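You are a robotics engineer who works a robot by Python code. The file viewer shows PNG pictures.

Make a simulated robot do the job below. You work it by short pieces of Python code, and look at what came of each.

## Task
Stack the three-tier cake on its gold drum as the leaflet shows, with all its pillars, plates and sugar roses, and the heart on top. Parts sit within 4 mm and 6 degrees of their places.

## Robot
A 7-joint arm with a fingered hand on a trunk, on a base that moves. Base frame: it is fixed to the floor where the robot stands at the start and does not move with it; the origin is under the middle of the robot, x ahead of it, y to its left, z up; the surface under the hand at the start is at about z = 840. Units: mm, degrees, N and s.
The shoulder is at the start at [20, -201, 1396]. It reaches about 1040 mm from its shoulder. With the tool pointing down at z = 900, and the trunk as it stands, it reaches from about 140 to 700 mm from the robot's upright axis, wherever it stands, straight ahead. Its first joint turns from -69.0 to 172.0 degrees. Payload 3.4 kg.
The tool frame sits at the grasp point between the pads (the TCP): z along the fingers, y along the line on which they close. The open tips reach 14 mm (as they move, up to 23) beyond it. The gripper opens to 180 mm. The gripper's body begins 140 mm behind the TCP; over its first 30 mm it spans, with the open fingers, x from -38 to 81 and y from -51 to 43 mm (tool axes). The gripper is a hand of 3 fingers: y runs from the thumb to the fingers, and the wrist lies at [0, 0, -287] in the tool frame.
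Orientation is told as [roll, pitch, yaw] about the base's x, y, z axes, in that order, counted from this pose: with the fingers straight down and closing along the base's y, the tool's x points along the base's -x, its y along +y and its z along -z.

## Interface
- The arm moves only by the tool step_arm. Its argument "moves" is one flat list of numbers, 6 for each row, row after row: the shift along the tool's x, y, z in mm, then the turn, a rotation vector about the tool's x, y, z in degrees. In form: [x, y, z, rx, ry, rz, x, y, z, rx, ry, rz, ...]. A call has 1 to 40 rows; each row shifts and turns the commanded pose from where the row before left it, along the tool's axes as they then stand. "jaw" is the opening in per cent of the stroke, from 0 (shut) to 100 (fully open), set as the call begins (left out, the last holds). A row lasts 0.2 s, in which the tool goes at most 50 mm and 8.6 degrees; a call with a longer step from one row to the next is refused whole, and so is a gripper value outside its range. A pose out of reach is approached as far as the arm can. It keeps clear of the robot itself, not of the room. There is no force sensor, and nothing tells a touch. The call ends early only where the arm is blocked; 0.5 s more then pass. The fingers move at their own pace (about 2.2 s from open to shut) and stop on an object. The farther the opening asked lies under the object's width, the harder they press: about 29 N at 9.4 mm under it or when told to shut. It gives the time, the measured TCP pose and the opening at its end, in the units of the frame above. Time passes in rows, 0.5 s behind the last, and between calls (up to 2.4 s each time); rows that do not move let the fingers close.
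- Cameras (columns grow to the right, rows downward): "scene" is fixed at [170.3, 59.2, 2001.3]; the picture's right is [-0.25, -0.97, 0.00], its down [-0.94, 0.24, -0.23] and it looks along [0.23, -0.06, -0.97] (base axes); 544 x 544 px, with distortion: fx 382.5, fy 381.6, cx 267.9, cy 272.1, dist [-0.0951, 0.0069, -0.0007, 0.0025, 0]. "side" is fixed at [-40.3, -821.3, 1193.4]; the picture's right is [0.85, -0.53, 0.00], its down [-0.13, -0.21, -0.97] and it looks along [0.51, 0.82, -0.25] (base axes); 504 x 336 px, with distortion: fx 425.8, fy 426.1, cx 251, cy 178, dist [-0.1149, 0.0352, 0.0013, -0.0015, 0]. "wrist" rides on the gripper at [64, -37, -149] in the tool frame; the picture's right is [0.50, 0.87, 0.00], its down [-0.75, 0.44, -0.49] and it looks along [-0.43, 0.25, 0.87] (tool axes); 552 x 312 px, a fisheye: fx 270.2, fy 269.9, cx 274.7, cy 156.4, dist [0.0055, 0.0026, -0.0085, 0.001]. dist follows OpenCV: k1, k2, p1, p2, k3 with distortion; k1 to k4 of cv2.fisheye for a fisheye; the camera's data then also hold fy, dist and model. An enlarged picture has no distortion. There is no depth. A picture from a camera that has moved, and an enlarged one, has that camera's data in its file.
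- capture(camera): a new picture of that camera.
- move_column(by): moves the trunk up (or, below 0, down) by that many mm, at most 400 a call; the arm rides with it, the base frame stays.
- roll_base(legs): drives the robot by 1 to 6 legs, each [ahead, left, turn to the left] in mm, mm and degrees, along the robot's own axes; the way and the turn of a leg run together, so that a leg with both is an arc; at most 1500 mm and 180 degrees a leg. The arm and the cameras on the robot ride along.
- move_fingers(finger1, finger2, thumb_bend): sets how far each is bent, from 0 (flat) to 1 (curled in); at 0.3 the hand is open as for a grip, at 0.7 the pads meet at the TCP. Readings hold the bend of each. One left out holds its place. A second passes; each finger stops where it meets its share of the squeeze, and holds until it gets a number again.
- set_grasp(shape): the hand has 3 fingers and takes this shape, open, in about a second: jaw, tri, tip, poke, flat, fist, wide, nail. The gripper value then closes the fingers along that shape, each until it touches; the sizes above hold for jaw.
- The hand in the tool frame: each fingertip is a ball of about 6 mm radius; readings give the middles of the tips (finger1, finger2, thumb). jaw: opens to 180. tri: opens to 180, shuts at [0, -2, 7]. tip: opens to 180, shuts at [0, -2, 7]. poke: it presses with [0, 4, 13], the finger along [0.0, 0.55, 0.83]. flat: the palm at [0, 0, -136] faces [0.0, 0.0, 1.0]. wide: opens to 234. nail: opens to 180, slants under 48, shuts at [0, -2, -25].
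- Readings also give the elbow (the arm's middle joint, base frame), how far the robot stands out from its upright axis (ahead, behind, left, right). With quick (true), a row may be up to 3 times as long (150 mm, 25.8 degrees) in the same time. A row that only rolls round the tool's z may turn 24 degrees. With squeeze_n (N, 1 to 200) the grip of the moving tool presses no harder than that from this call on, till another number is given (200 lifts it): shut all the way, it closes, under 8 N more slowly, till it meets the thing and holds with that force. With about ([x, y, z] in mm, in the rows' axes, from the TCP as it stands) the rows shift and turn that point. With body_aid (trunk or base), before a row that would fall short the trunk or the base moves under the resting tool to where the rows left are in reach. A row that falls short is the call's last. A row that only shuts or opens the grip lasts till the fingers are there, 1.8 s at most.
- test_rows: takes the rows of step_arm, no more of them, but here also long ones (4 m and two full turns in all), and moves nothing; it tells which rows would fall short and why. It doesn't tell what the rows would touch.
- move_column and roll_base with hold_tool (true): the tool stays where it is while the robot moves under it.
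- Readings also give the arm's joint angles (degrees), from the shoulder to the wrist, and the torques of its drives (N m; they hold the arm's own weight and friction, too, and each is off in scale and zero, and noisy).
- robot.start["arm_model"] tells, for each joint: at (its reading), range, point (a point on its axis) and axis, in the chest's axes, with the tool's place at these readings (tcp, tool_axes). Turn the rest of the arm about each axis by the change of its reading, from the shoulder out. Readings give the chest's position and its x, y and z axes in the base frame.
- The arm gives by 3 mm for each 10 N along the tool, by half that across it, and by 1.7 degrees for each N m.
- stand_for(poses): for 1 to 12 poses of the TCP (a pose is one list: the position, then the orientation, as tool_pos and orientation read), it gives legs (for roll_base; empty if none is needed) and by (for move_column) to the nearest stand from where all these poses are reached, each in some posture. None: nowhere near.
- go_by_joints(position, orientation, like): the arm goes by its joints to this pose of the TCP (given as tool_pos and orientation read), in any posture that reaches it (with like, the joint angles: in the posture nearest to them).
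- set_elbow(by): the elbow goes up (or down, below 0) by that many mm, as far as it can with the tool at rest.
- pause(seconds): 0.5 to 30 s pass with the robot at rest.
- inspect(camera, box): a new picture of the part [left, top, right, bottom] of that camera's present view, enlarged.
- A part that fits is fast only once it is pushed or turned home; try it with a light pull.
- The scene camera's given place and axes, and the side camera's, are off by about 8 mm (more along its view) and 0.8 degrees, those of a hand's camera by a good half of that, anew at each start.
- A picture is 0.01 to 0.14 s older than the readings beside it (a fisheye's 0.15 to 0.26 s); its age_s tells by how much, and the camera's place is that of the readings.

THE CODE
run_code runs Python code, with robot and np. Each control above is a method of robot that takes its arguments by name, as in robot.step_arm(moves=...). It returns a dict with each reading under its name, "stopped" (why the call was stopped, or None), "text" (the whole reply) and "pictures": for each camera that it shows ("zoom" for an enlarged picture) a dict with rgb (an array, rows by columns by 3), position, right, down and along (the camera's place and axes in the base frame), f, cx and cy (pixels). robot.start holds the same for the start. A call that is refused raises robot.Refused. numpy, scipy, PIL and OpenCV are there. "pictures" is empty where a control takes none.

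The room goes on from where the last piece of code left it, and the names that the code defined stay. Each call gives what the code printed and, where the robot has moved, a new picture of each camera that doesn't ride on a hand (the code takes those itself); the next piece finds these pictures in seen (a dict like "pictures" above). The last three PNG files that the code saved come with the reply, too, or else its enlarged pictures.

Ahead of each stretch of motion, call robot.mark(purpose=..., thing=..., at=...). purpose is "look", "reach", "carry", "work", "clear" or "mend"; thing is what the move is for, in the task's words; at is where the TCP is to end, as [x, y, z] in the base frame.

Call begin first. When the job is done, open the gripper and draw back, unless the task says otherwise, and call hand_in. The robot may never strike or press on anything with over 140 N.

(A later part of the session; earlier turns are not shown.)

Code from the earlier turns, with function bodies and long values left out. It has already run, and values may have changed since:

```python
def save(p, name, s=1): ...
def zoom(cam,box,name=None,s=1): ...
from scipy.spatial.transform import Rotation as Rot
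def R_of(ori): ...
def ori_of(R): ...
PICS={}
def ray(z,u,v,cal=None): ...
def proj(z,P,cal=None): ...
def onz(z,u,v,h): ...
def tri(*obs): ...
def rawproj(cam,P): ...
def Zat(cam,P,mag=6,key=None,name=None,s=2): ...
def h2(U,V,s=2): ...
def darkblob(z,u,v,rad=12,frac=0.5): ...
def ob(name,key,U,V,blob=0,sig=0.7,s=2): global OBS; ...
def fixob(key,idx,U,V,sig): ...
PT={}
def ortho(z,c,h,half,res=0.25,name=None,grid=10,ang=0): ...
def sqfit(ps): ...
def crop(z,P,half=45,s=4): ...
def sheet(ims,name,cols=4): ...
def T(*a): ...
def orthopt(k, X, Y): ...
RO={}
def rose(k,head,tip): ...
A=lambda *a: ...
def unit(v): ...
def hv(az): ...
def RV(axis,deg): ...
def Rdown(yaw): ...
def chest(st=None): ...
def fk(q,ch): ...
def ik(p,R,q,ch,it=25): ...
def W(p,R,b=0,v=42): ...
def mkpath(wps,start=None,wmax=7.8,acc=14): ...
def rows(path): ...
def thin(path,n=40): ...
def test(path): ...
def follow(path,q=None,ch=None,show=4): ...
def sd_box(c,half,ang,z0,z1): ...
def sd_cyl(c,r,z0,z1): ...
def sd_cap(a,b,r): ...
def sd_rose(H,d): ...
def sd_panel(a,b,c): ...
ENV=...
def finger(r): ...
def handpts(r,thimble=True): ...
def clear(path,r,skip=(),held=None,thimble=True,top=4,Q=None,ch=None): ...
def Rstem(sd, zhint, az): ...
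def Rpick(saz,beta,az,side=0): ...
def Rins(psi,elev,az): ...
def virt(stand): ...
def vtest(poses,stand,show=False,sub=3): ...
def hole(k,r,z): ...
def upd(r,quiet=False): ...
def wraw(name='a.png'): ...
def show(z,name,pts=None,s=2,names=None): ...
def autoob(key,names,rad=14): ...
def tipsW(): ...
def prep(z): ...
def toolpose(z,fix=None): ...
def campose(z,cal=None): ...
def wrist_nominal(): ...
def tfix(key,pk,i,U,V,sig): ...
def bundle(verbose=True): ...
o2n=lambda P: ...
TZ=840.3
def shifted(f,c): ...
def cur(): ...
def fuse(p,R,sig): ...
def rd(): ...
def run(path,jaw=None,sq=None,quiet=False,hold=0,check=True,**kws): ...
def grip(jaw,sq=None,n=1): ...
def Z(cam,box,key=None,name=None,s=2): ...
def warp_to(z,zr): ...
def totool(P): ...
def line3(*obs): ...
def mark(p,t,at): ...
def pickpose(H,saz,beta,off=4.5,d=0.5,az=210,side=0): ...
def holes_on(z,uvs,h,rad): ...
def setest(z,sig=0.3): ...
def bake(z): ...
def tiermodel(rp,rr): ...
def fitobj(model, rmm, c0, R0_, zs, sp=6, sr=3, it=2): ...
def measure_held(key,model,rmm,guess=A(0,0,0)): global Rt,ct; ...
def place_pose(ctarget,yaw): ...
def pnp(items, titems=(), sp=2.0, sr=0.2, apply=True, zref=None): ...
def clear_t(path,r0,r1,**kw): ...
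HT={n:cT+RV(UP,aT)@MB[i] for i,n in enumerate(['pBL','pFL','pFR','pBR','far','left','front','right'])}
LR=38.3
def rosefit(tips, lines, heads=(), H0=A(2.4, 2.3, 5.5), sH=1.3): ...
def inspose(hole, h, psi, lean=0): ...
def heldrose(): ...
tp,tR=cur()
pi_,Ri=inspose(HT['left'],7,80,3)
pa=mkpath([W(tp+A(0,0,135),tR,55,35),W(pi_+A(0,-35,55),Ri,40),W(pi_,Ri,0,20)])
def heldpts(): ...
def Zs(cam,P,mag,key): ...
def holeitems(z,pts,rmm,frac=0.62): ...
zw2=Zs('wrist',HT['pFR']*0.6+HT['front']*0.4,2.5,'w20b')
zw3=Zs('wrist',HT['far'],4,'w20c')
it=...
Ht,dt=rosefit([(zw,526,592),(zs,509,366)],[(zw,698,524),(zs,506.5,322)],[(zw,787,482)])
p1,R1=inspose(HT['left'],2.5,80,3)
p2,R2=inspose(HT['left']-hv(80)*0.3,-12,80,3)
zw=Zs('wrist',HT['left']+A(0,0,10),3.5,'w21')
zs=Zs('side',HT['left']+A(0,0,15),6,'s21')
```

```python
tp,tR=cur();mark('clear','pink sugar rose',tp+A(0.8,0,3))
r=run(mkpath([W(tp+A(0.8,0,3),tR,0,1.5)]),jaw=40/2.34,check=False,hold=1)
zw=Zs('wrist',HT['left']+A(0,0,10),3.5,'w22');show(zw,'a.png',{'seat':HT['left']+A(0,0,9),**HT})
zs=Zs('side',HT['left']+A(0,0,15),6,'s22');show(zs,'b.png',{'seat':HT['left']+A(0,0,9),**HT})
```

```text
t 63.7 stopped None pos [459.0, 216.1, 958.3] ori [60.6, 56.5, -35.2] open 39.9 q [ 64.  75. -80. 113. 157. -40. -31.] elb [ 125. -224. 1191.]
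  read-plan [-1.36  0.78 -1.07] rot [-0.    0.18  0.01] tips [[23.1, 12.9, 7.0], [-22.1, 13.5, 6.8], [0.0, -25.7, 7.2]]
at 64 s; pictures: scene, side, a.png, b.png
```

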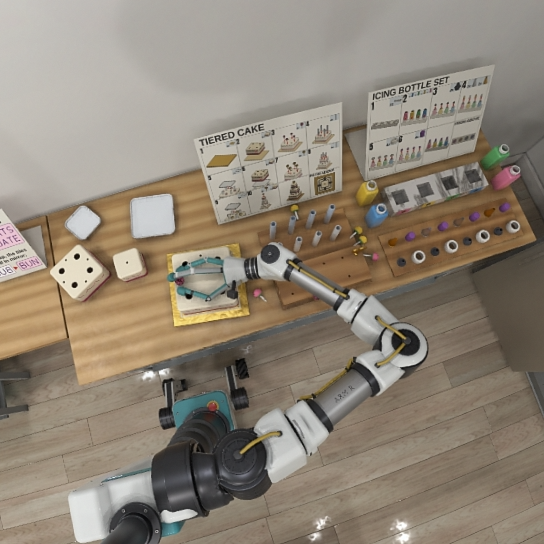

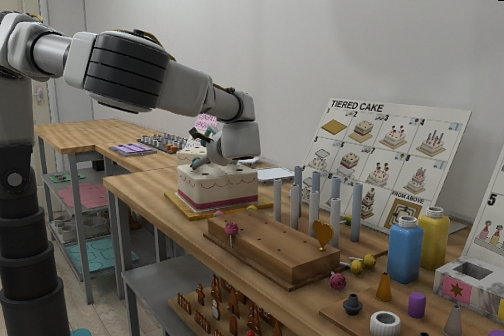

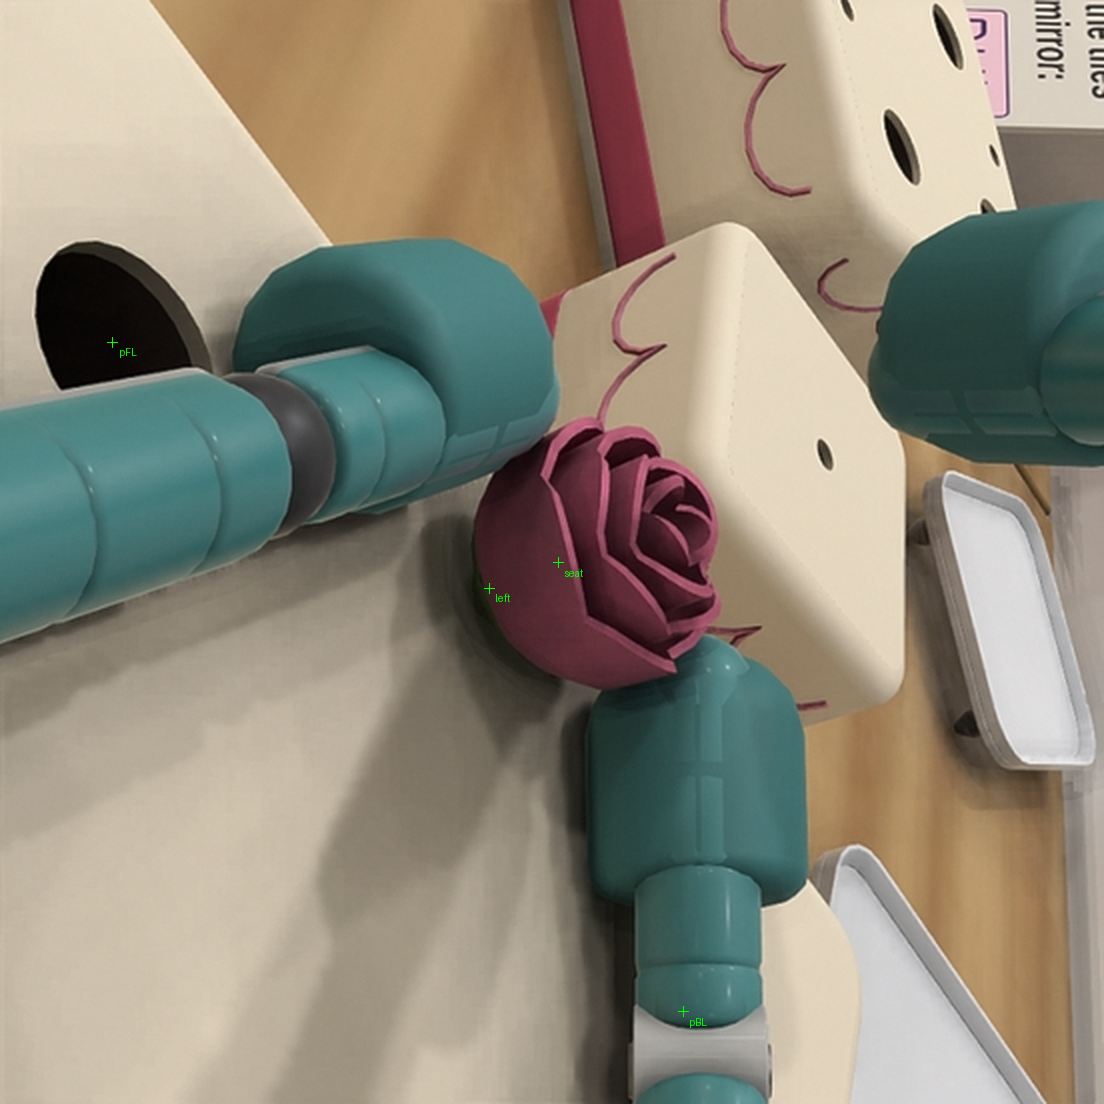

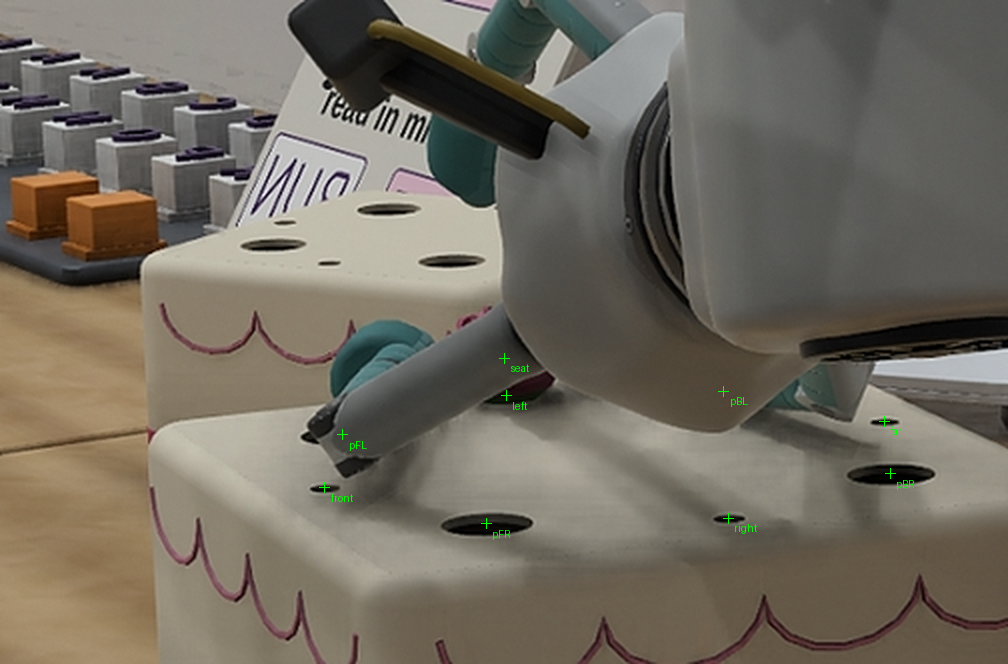

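```python
def seated(name,P): ENV[name]=sd_cap(P+A(0,0,10.5),P+A(0,0,10.5),13.3)
seated('rL',HT['left'])
def lying(z,head,tip,zt=TZ):
    H=onz(z,*h2(*head),zt+13);Tp=onz(z,*h2(*tip),zt+11);d=unit(Tp-H);az=np.degrees(np.arctan2(d[1],d[0]));print('rose',H,'az %.1f len %.1f'%(az,np.linalg.norm(Tp-H)));return H,d,az
H,d,saz=lying(PICS['c17'],(981,660),(1052,727));RO['P1']=(H,d);ENV['P1']=sd_rose(H,d)
Hy,dy,_=lying(PICS['c17'],(943,445),(1013,512));RO['Y1']=(Hy,dy);ENV['Y1']=sd_rose(Hy,dy)
pp,Rp=pickpose(H,saz,15,off=3.5,d=-0.3)
print('at grasp',clear([(pp,Rp)],26,thimble=False,top=6))
tp,tR=cur()
pa=mkpath([W(tp+A(-2,-12,50),tR,25,25),W(A(395,10,1005),Rp,50),W(pp+A(3,0,48),Rp)]);Q=follow(pa,show=6)
print(len(pa),test(pa),clear(pa,26,thimble=False,Q=Q,top=6))
```

```text
rose [387.07  12.12 853.3 ] az -148.3 len 37.7
rose [473.81   4.66 853.3 ] az -149.0 len 38.3
at grasp [(1.1, 'table', 'f0_0', 0), (3.0, 'P1', 'f0_0', 0), (5.7, 'big', 'f0_2', 0), (5.8, 'drum', 'f0_0', 0), (9.9, 'block', 'f1_1', 0), (24.7, 'tray', 'f1_0', 0)]
0 [460. 216. 959.] [ 61.  75. -77. 112. 157. -41. -32.] elb [ 124. -223. 1187.] 
6 [ 439.  146. 1008.] [ 73.  87. -74. 130. 118. -48.  28.] elb [  61. -242. 1239.] 
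12 [ 410.   57. 1006.] [ 83.  76. -72. 131. 101. -91.  74.] elb [ 132. -225. 1239.] 
18 [389.  11. 910.] [  83.   67.  -88.  126.   90. -100.   87.] elb [ 185. -202. 1219.] 
19 every row is in reach [(0.6, 'big', 'f2_1', 0), (1.7, 'rL', 'f1_0', 0), (29.5, 'P1', 'f0_0', 18), (37.4, 'block', 'f1_0', 18), (41.4, 'drum', 'f0_0', 18), (45.5, 'W0', 'wrist', 0)]
at 64 s; pictures: scene, side
```

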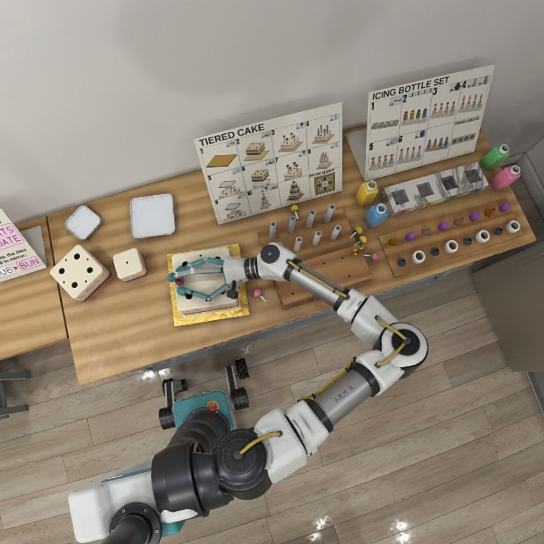

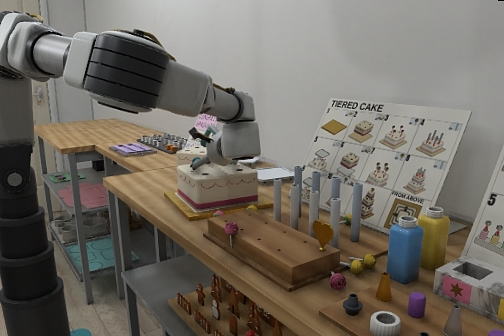

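```python
pp,Rp=pickpose(H,saz,13,off=3.5,d=0)
pa=mkpath([W(tp+A(-1,-8,58),tR,25,25),W(A(395,5,1005),Rp,50),W(pp+A(1,0,46),Rp)])
print(clear(pa[2:],26,thimble=False),clear([(pp,Rp)],26,thimble=False))
mark('reach','pink sugar rose beside the drum',pp)
r=run(pa)
z=Zs('wrist',H,2.4,'w23');show(z,'a.png',{**PT,'H':H,'tip':H+38.4*d})
zs=Zs('side',HT['left']+A(0,0,15),6,'s23');show(zs,'b.png',{'seat':HT['left']+A(0,0,10.5),**HT})
```

```text
[(16.6, 'big', 'f0_1', 16), (25.3, 'rL', 'f1_0', 0), (27.4, 'P1', 'f0_0', 16), (35.8, 'block', 'f1_0', 16)] [(1.6, 'table', 'f0_0', 0), (3.0, 'P1', 'f0_0', 0), (6.8, 'drum', 'f0_0', 0), (7.0, 'big', 'f0_2', 0)]
t 67.8 stopped None pos [386.1, 11.8, 907.1] ori [-6.7, -11.3, -117.6] open 40.0 q [ 81.  68. -86. 128.  89. -99.  89.] elb [ 177. -208. 1215.]
  read-plan [-0.47  0.6  -0.1 ] rot [-0.01  0.13  0.04] tips [[23.1, 12.9, 7.0], [-22.1, 13.5, 6.8], [0.0, -25.7, 7.2]]
at 68 s; pictures: scene, side, a.png, b.png
```

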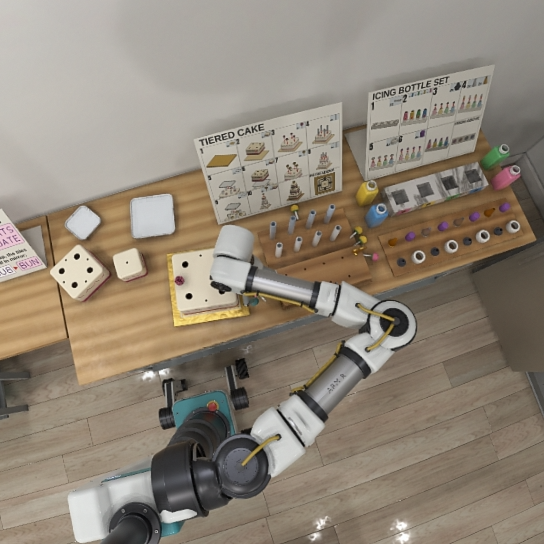

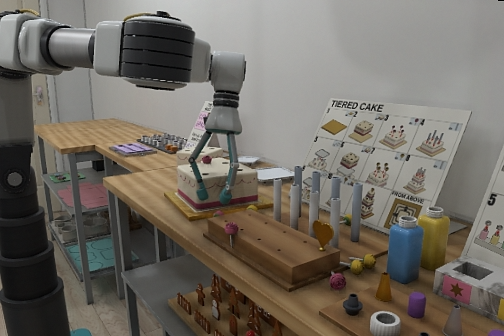

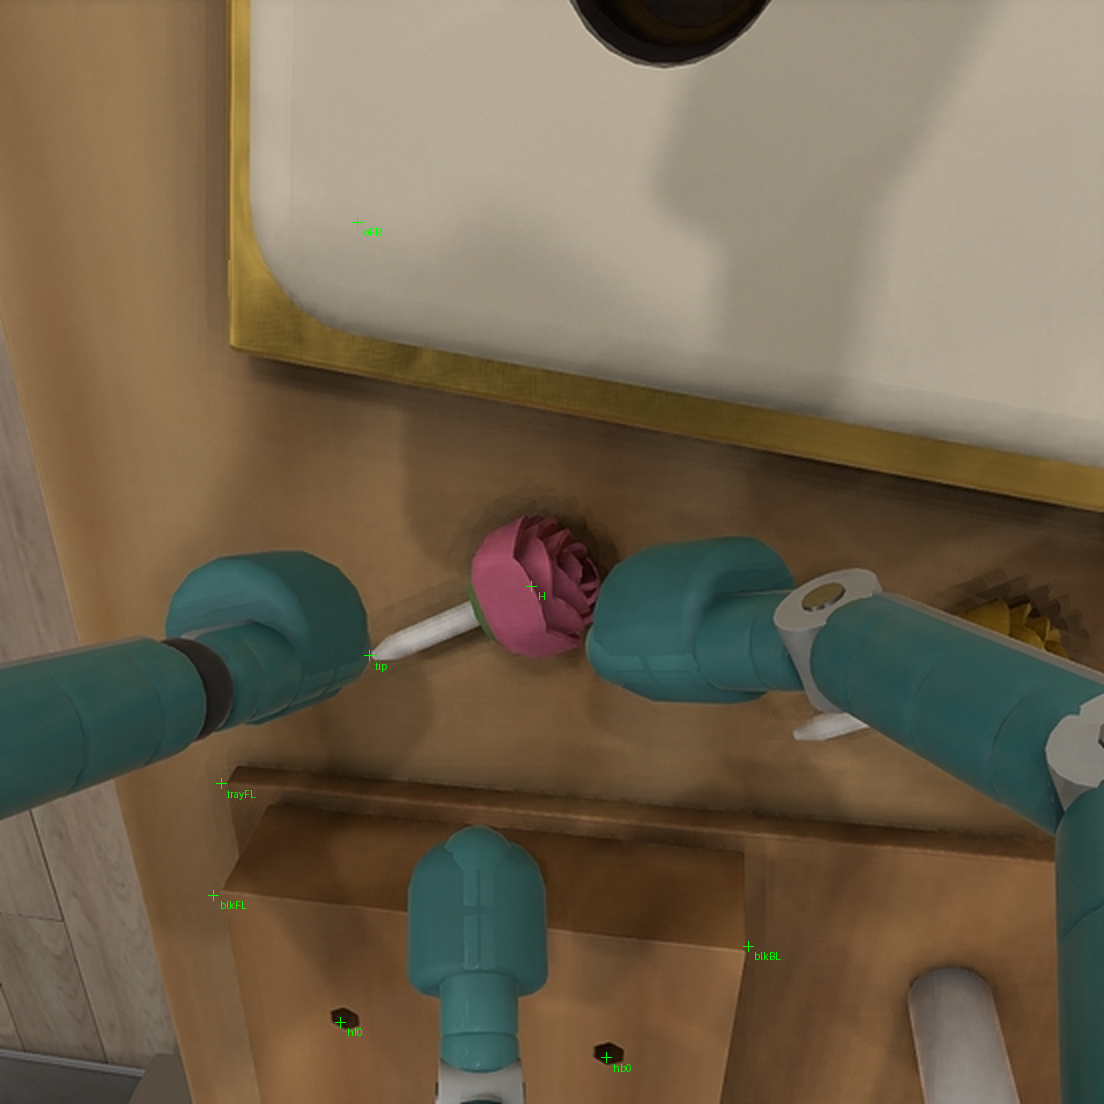

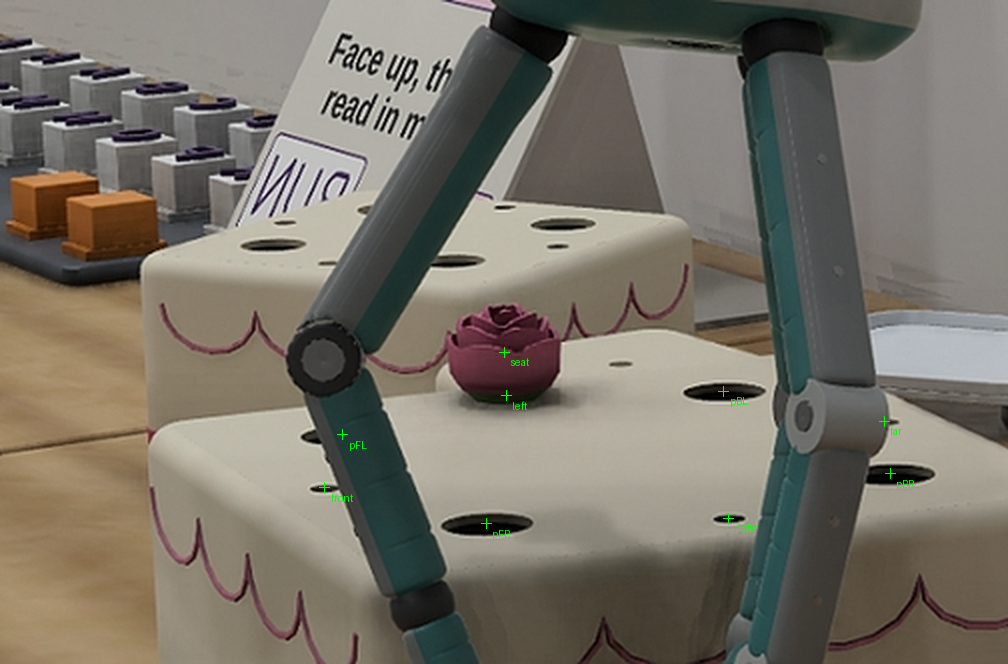

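```python
H2=onz(z,*h2(536,587),H[2]);print(H2-H)
pp,Rp=pickpose(H2,saz,13,off=3.5,d=0)
r=run(mkpath([W(pp+A(0.5,0,16),Rp,8,25),W(pp,Rp,0,8)]))
r=grip(0,8)
z=Zs('wrist',pp+Rp@A(-8,-5,10),4,'w24');show(z,'a.png',tipsW())
```

```text
[ 0.85 -0.02  0.  ]
t 69.2 stopped None pos [387.4, 10.1, 862.3] ori [-6.6, -11.2, -117.6] open 40.0 q [ 76.  67. -88. 126.  83. -95.  88.] elb [ 179. -203. 1199.]
  read-plan [ 0.98 -1.08  1.1 ] rot [ 0.04 -0.    0.06] tips [[23.1, 12.9, 7.0], [-22.1, 13.5, 6.8], [0.0, -25.7, 7.2]]
grip: t 70.7 open 20.9 tips [[14.5, 9.9, 7.3], [-14.9, 8.7, 7.7], [-0.1, -13.6, 7.3]] pos [387.1, 10.3, 861.9] None
at 71 s; pictures: scene, side, a.png
```

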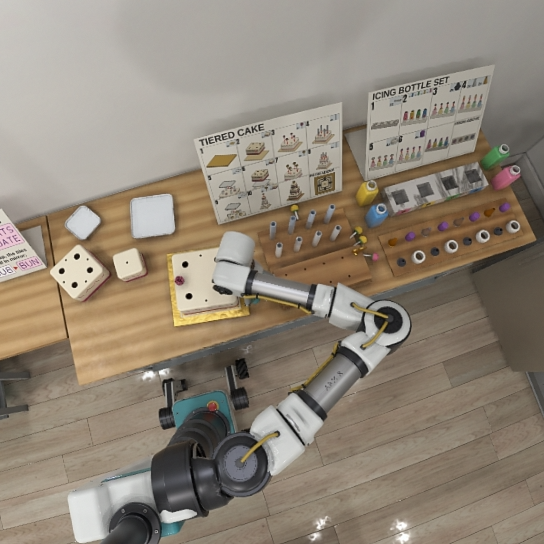

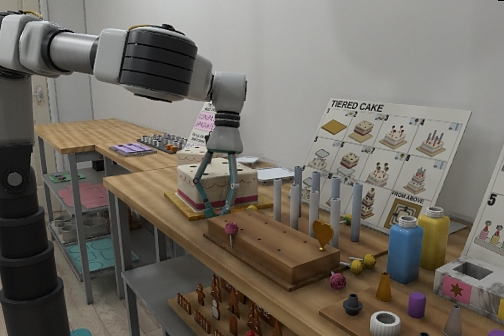

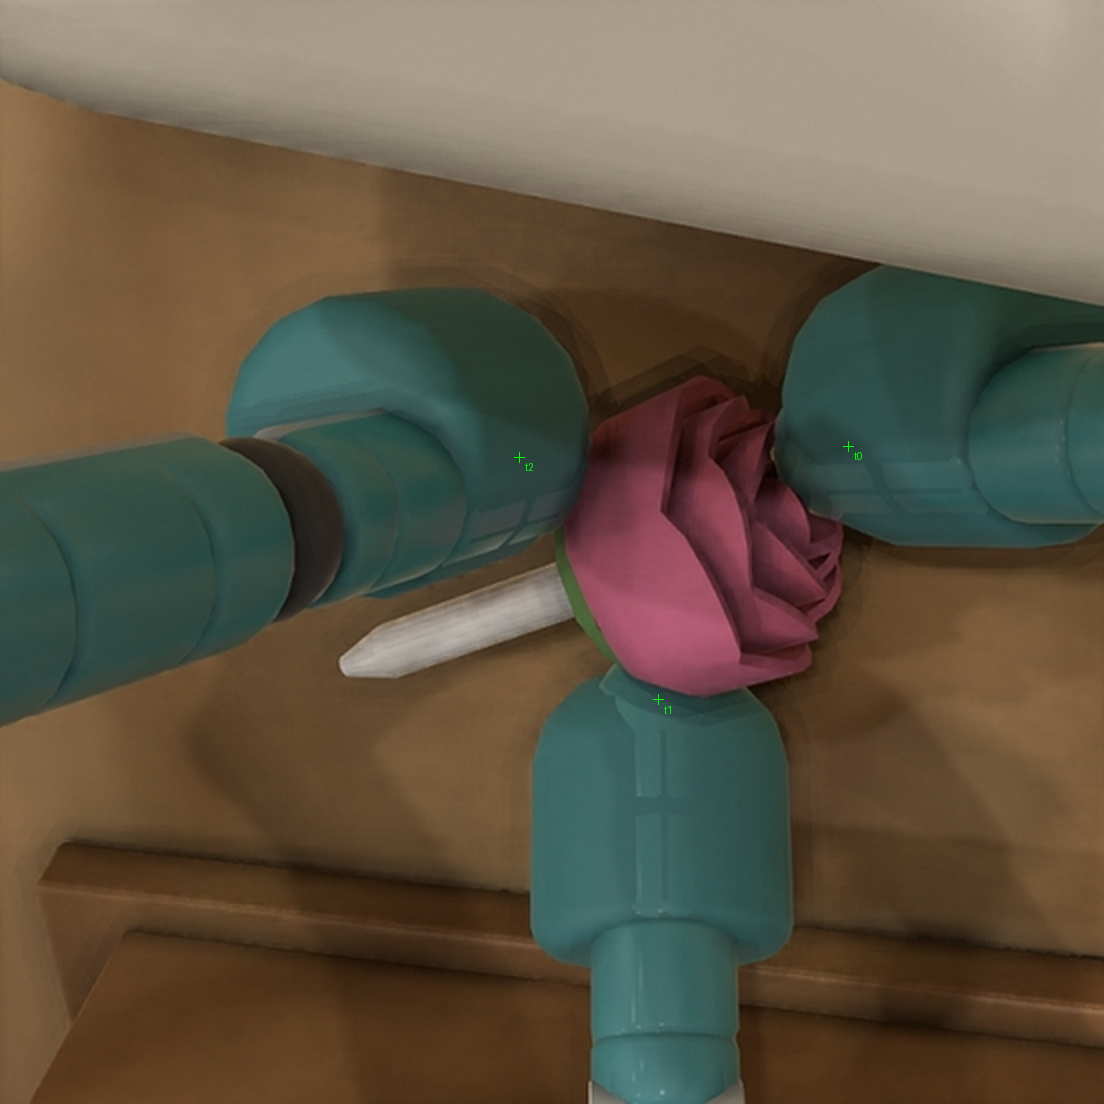

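```python
Ht,dt=rosefit([(z,341,666)],[(z,566,591)],[(z,697,537)])
ENV.pop('P1');tp,tR=cur();psi=82;hn='front'
pi_,Ri=inspose(HT[hn],7,psi,3)
pa=mkpath([W(tp+A(0,-4,135),tR,55,35),W(pi_+A(0,-30,50),Ri,40),W(pi_,Ri,0,20)]);Q=follow(pa,show=6)
cl=clear(pa[2:],16,held=heldrose(),thimble=False,Q=Q[2:],top=5);print(len(pa),cl,clear([inspose(HT[hn],-12,psi,3)],16,thimble=False))
if cl[0][0]>4:
    mark('carry','pink sugar rose',inspose(HT[hn],-12,psi,3)[0]);r=run(pa)
    zw=Zs('wrist',HT[hn]+A(0,0,15),3,'w25');show(zw,'a.png',{**heldpts(),**HT})
    zs=Zs('side',HT[hn]+A(0,0,15),6,'s25');show(zs,'b.png',{**heldpts(),**HT})
    p=wraw('c.png')
```

```text
head [1.44 3.16 4.86] az 212.1 pitch 14.9 tip [-29.92 -16.49  14.73] res [ 0.1  0.2  0.4  1.   0.5 -0.7  0.7 -0.5]
0 [387.  11. 861.] [ 76.  68. -89. 126.  83. -94.  87.] elb [ 176. -203. 1201.] 
6 [ 387.   28. 1001.] [ 91.  78. -80. 133. 100. -94.  75.] elb [ 115. -230. 1251.] 
12 [ 386.   85. 1016.] [ 86.  97. -83. 133. 122. -57.  24.] elb [  -7. -244. 1253.] 
18 [386. 150. 986.] [ 82.  89. -98. 117. 161. -50. -37.] elb [  45. -243. 1237.] 
19 [386. 156. 976.] [ 81.  88. -98. 117. 161. -49. -39.] elb [  52. -242. 1234.] 
20 [(6.5, 'big', 'held', 17), (39.3, 'block', 'f1_0', 0), (42.0, 'drum', 'f0_0', 0), (44.0, 'table', 'held', 0), (57.2, 'tray', 'f1_0', 0)] [(4.6, 'big', 'f1_1', 0), (66.8, 'rL', 'f1_0', 0), (80.3, 'P3', 'wrist', 0), (81.8, 'drum', 'f2_1', 0)]
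t 75.1 stopped None pos [386.6, 154.8, 975.9] ori [59.2, 53.8, -33.6] open 20.2 q [ 74.  88. -91. 118. 160. -48. -38.] elb [  54. -243. 1234.]
  read-plan [ 0.45 -1.54 -0.08] rot [ 0.31 -0.12  0.11] tips [[14.5, 9.9, 7.3], [-14.2, 9.5, 5.9], [0.1, -13.1, 6.5]]
mount [  64.47  -37.14 -148.9 ]
at 75 s; pictures: scene, side, a.png, b.png, c.png
```

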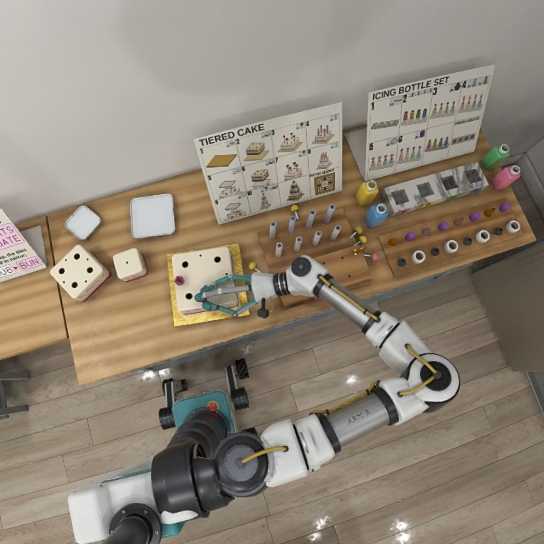

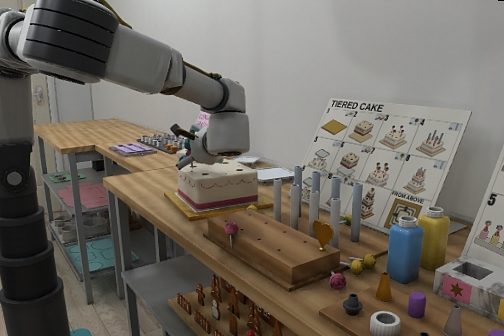

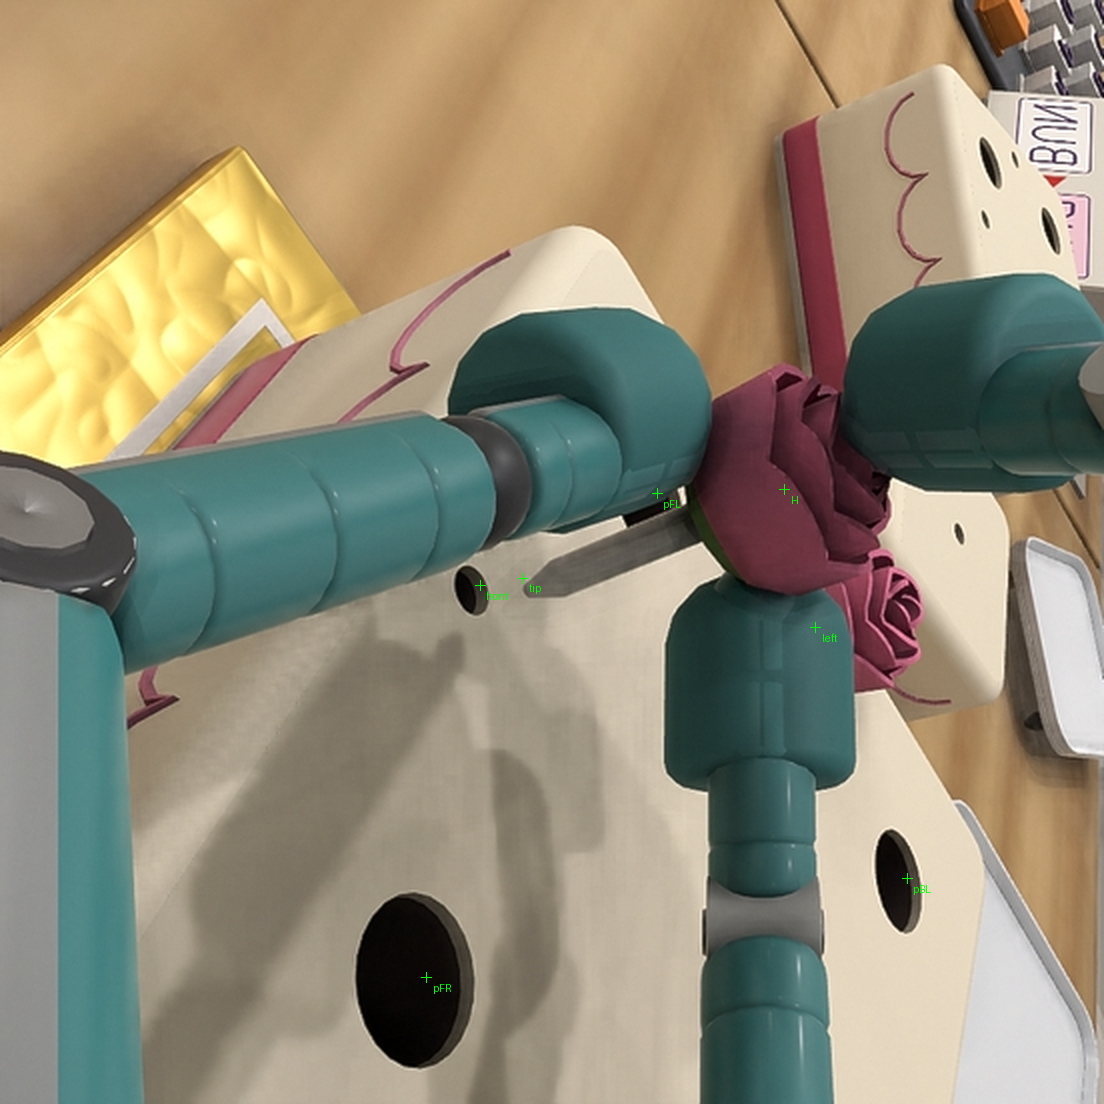

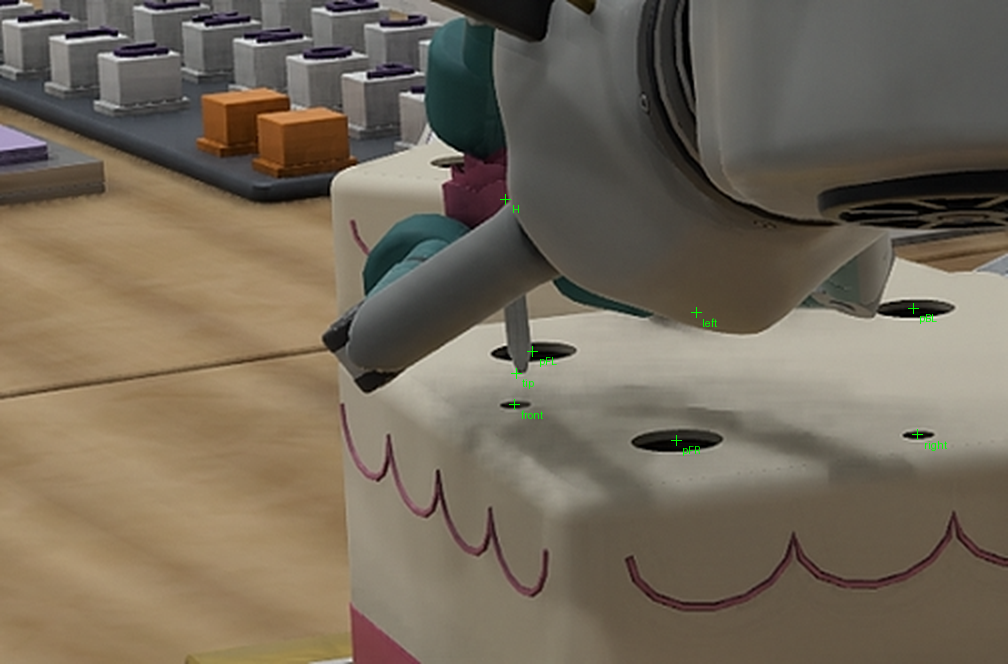

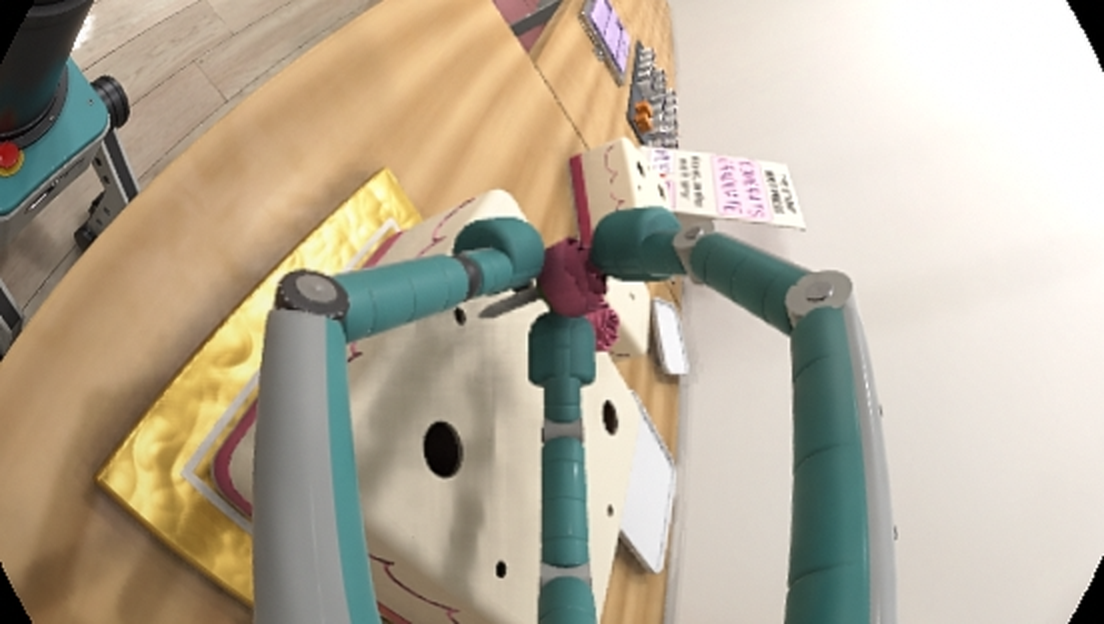

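```python
zw3=Zs('wrist',HT['right']*0.5+HT['far']*0.5,3,'w25c')
it=holeitems(zw,[HT['front']],3.5)+holeitems(zw,[HT['pBL'],HT['pFR']],9.75)+holeitems(zw3,[HT['far'],HT['right']],3.5)
pnp(it);zs['pose']=cur()
Ht,dt=rosefit([(zw,525,590),(zs,521,372)],[(zw,692,522),(zs,515,305)],[(zw,782,483)])
print('tip - hole',heldpts()['tip']-HT[hn],'stem dir',cur()[1]@dt)
def insert_rose(P,psi,depth=12.5,lean=3):
    p1,R1=inspose(P,2.5,psi,lean);p2,R2=inspose(P-hv(psi)*0.3,-depth,psi,lean)
    print('clear',clear([(p2,R2)],16,thimble=False,top=2),'turn',np.degrees(Rot.from_matrix(cur()[1].T@R1).magnitude()))
    return run(mkpath([W(p1,R1,1,4),W(p2,R2,0,5)]),check=False)
r=insert_rose(HT[hn],psi,13)
zw=Zs('wrist',HT[hn]+A(0,0,10),3.5,'w26');show(zw,'a.png',{**heldpts(),**HT})
```

```text
pnp fix [-0.28 -0.19  2.04  0.   -0.01 -0.04] res px [0.4 0.2 0.8 0.1 0.4] pose [386.23 155.34 978.13]
head [0.67 2.46 5.99] az 209.2 pitch 14.1 tip [-31.75 -15.65  15.35] res [-0.7 -0.4  0.8 -1.6 -0.7  0.6  0.3 -0.3 -1.3  0.1  0.4]
tip - hole [ 1.86 -0.76  7.94] stem dir [ 0.04 -0.07 -1.  ]
clear [(2.7, 'big', 'f1_1', 0), (67.8, 'rL', 'f1_0', 0)] turn 2.9880747157388594
t 76.8 stopped None pos [387.5, 155.3, 956.1] ori [57.3, 56.3, -36.0] open 20.7 q [ 72.  86. -92. 116. 162. -47. -39.] elb [  60. -242. 1229.]
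  read-plan [ 1.4  -0.01 -1.19] rot [-0.31 -0.07  0.14] tips [[14.5, 9.9, 7.8], [-14.2, 9.5, 5.9], [-0.2, -13.2, 6.3]]
at 77 s; pictures: scene, side, a.png
```

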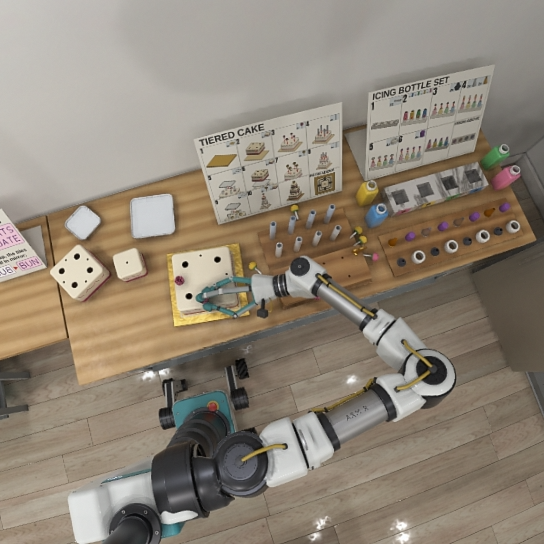

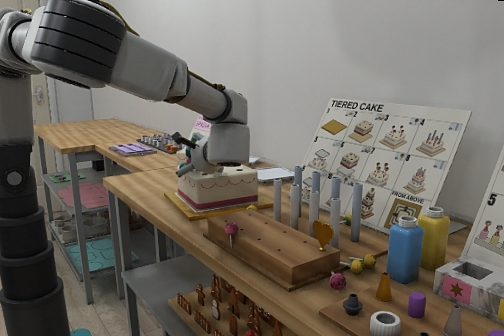

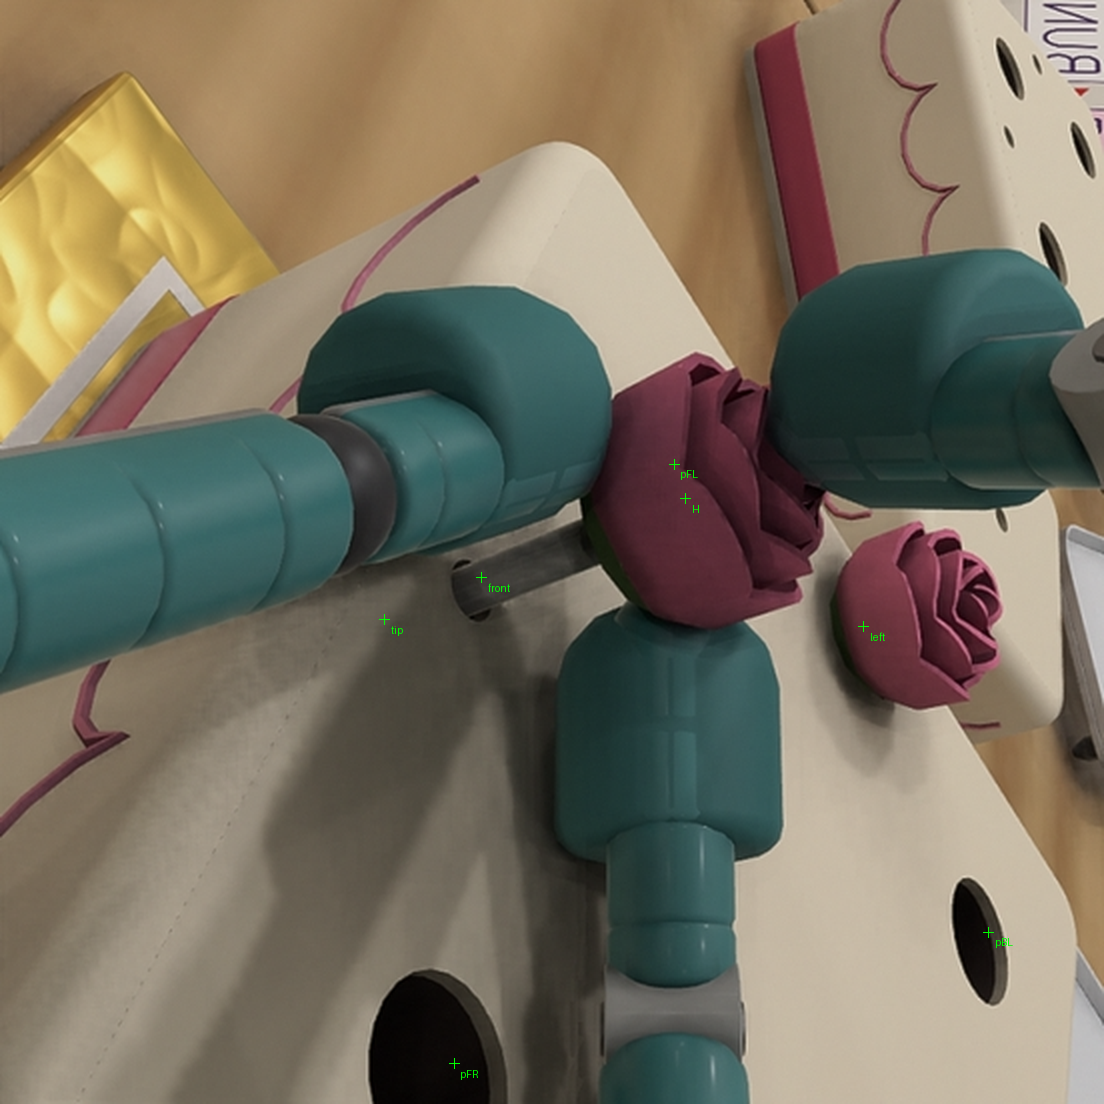

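```python
def release_rose(P,key):
    tp,tR=cur();mark('clear','sugar rose',tp+A(0,0,2.5))
    r=run(mkpath([W(tp+A(0,0,2.5),tR,0,1.5)]),jaw=40/2.34,check=False,hold=1)
    zw=Zs('wrist',P+A(0,0,10),3.5,key);show(zw,'a.png',{'seat':P+A(0,0,10.5),'hole':P})
release_rose(HT['front'],'w27');seated('rF',HT['front'])
H,d=RO['P4'];saz=62.4;tp,tR=cur()
zc=Zs('scene',H,6,'c27');show(zc,'b.png',{k:v[0] for k,v in RO.items()})
for az in (90,210):
  for beta,side in ((13,0),(10,0),(10,8),(10,-8)):
    pp,Rp=pickpose(H,saz,beta,off=3.5,d=0,az=az,side=side);print(az,beta,side,clear([(pp,Rp)],26,thimble=False,top=6))
  pa=mkpath([W(tp+A(-1,-8,58),tR,25,25),W(A(395,-340,1020),Rp,60),W(pp+A(0,0,46),Rp)]);Q=follow(pa,show=8);print(len(pa),test(pa))
```

```text
t 78.1 stopped None pos [386.6, 156.1, 957.6] ori [57.4, 56.3, -36.1] open 40.1 q [ 72.  86. -92. 117. 161. -47. -39.] elb [  59. -244. 1231.]
  read-plan [ 0.06  0.82 -1.64] rot [-0.07 -0.03 -0.08] tips [[22.6, 12.6, 7.4], [-23.0, 14.0, 8.1], [0.4, -25.9, 7.3]]
90 13 0 [(-1.4, 'block', 'f0_0', 0), (1.4, 'table', 'f2_0', 0), (3.0, 'P4', 'f2_0', 0), (7.2, 'tray2', 'f2_0', 0), (7.6, 'blacktip', 'f2_1', 0), (8.6, 'tray', 'f0_0', 0)]
90 10 0 [(-2.8, 'block', 'f0_0', 0), (2.6, 'table', 'f2_0', 0), (3.0, 'P4', 'f2_0', 0), (7.9, 'tray', 'f0_0', 0), (8.7, 'tray2', 'f2_0', 0), (9.5, 'blacktip', 'f2_1', 0)]
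90 10 8 [(0.5, 'block', 'f0_0', 0), (2.6, 'table', 'f2_0', 0), (3.0, 'P4', 'f2_0', 0), (8.5, 'tray2', 'f2_0', 0), (8.9, 'blacktip', 'f2_1', 0), (10.2, 'tray', 'f0_0', 0)]
90 10 -8 [(-7.0, 'block', 'f0_0', 0), (2.6, 'table', 'f2_0', 0), (3.0, 'P4', 'f2_0', 0), (6.2, 'tray', 'f0_0', 0), (8.8, 'tray2', 'f2_0', 0), (10.2, 'blacktip', 'f2_1', 0)]
0 [387. 156. 959.] [ 71.  86. -91. 115. 162. -48. -40.] elb [  60. -242. 1229.] 
8 [ 390.  -77. 1018.] [ 82.  95. -77. 105. 132. -82. -35.] elb [   4. -246. 1258.] 
16 [ 401. -360.  942.] [ 78.  96. -80.  89.  98. -75. -71.] elb [   3. -246. 1256.] 
18 [ 403. -369.  907.] [ 75.  94. -83.  85.  99. -70. -74.] elb [  14. -246. 1252.] 
19 every row is in reach
210 13 0 [(-1.4, 'block', 'f1_0', 0), (1.4, 'table', 'f0_0', 0), (3.0, 'P4', 'f0_0', 0), (7.2, 'tray2', 'f0_0', 0), (7.6, 'blacktip', 'f0_1', 0), (8.6, 'tray', 'f1_0', 0)]
210 10 0 [(-2.8, 'block', 'f1_0', 0), (2.6, 'table', 'f0_0', 0), (3.0, 'P4', 'f0_0', 0), (7.9, 'tray', 'f1_0', 0), (8.7, 'tray2', 'f0_0', 0), (9.5, 'blacktip', 'f0_1', 0)]
210 10 8 [(0.5, 'block', 'f1_0', 0), (2.6, 'table', 'f0_0', 0), (3.0, 'P4', 'f0_0', 0), (8.5, 'tray2', 'f0_0', 0), (8.9, 'blacktip', 'f0_1', 0), (10.2, 'tray', 'f1_0', 0)]
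210 10 -8 [(-7.0, 'block', 'f1_0', 0), (2.6, 'table', 'f0_0', 0), (3.0, 'P4', 'f0_0', 0), (6.2, 'tray', 'f1_0', 0), (8.8, 'tray2', 'f0_0', 0), (10.2, 'blacktip', 'f0_1', 0)]
0 [387. 156. 959.] [ 71.  86. -91. 115. 162. -48. -40.] elb [  60. -242. 1229.] 
8 [ 388.   26. 1018.] [ 77.  82. -79.  96. 148. -89. -59.] elb [  89. -237. 1235.] 
16 [ 391. -148. 1019.] [  85.   80.  -75.   88.  118. -110. -113.] elb [ 107. -233. 1246.] 
24 [ 395. -325. 1009.] [  86.   95.  -77.   94.   97.  -88. -172.] elb [   3. -246. 1257.] ERR 0 8
28 [ 403. -369.  907.] [  88.   94.  -95.   86.   98.  -71. -172.] elb [  13. -246. 1247.] ERR 0 21
29 would fall short: row 24, 25, 26, 28 (row 24: joint 7 at its end (1 is at the shoulder); short by 19.0 mm and 5.0 degrees; another posture of the arm reaches the last pose; with body_aid the robot looks for a place from which the rows are in reach)
at 78 s; pictures: scene, side, a.png, b.png
```

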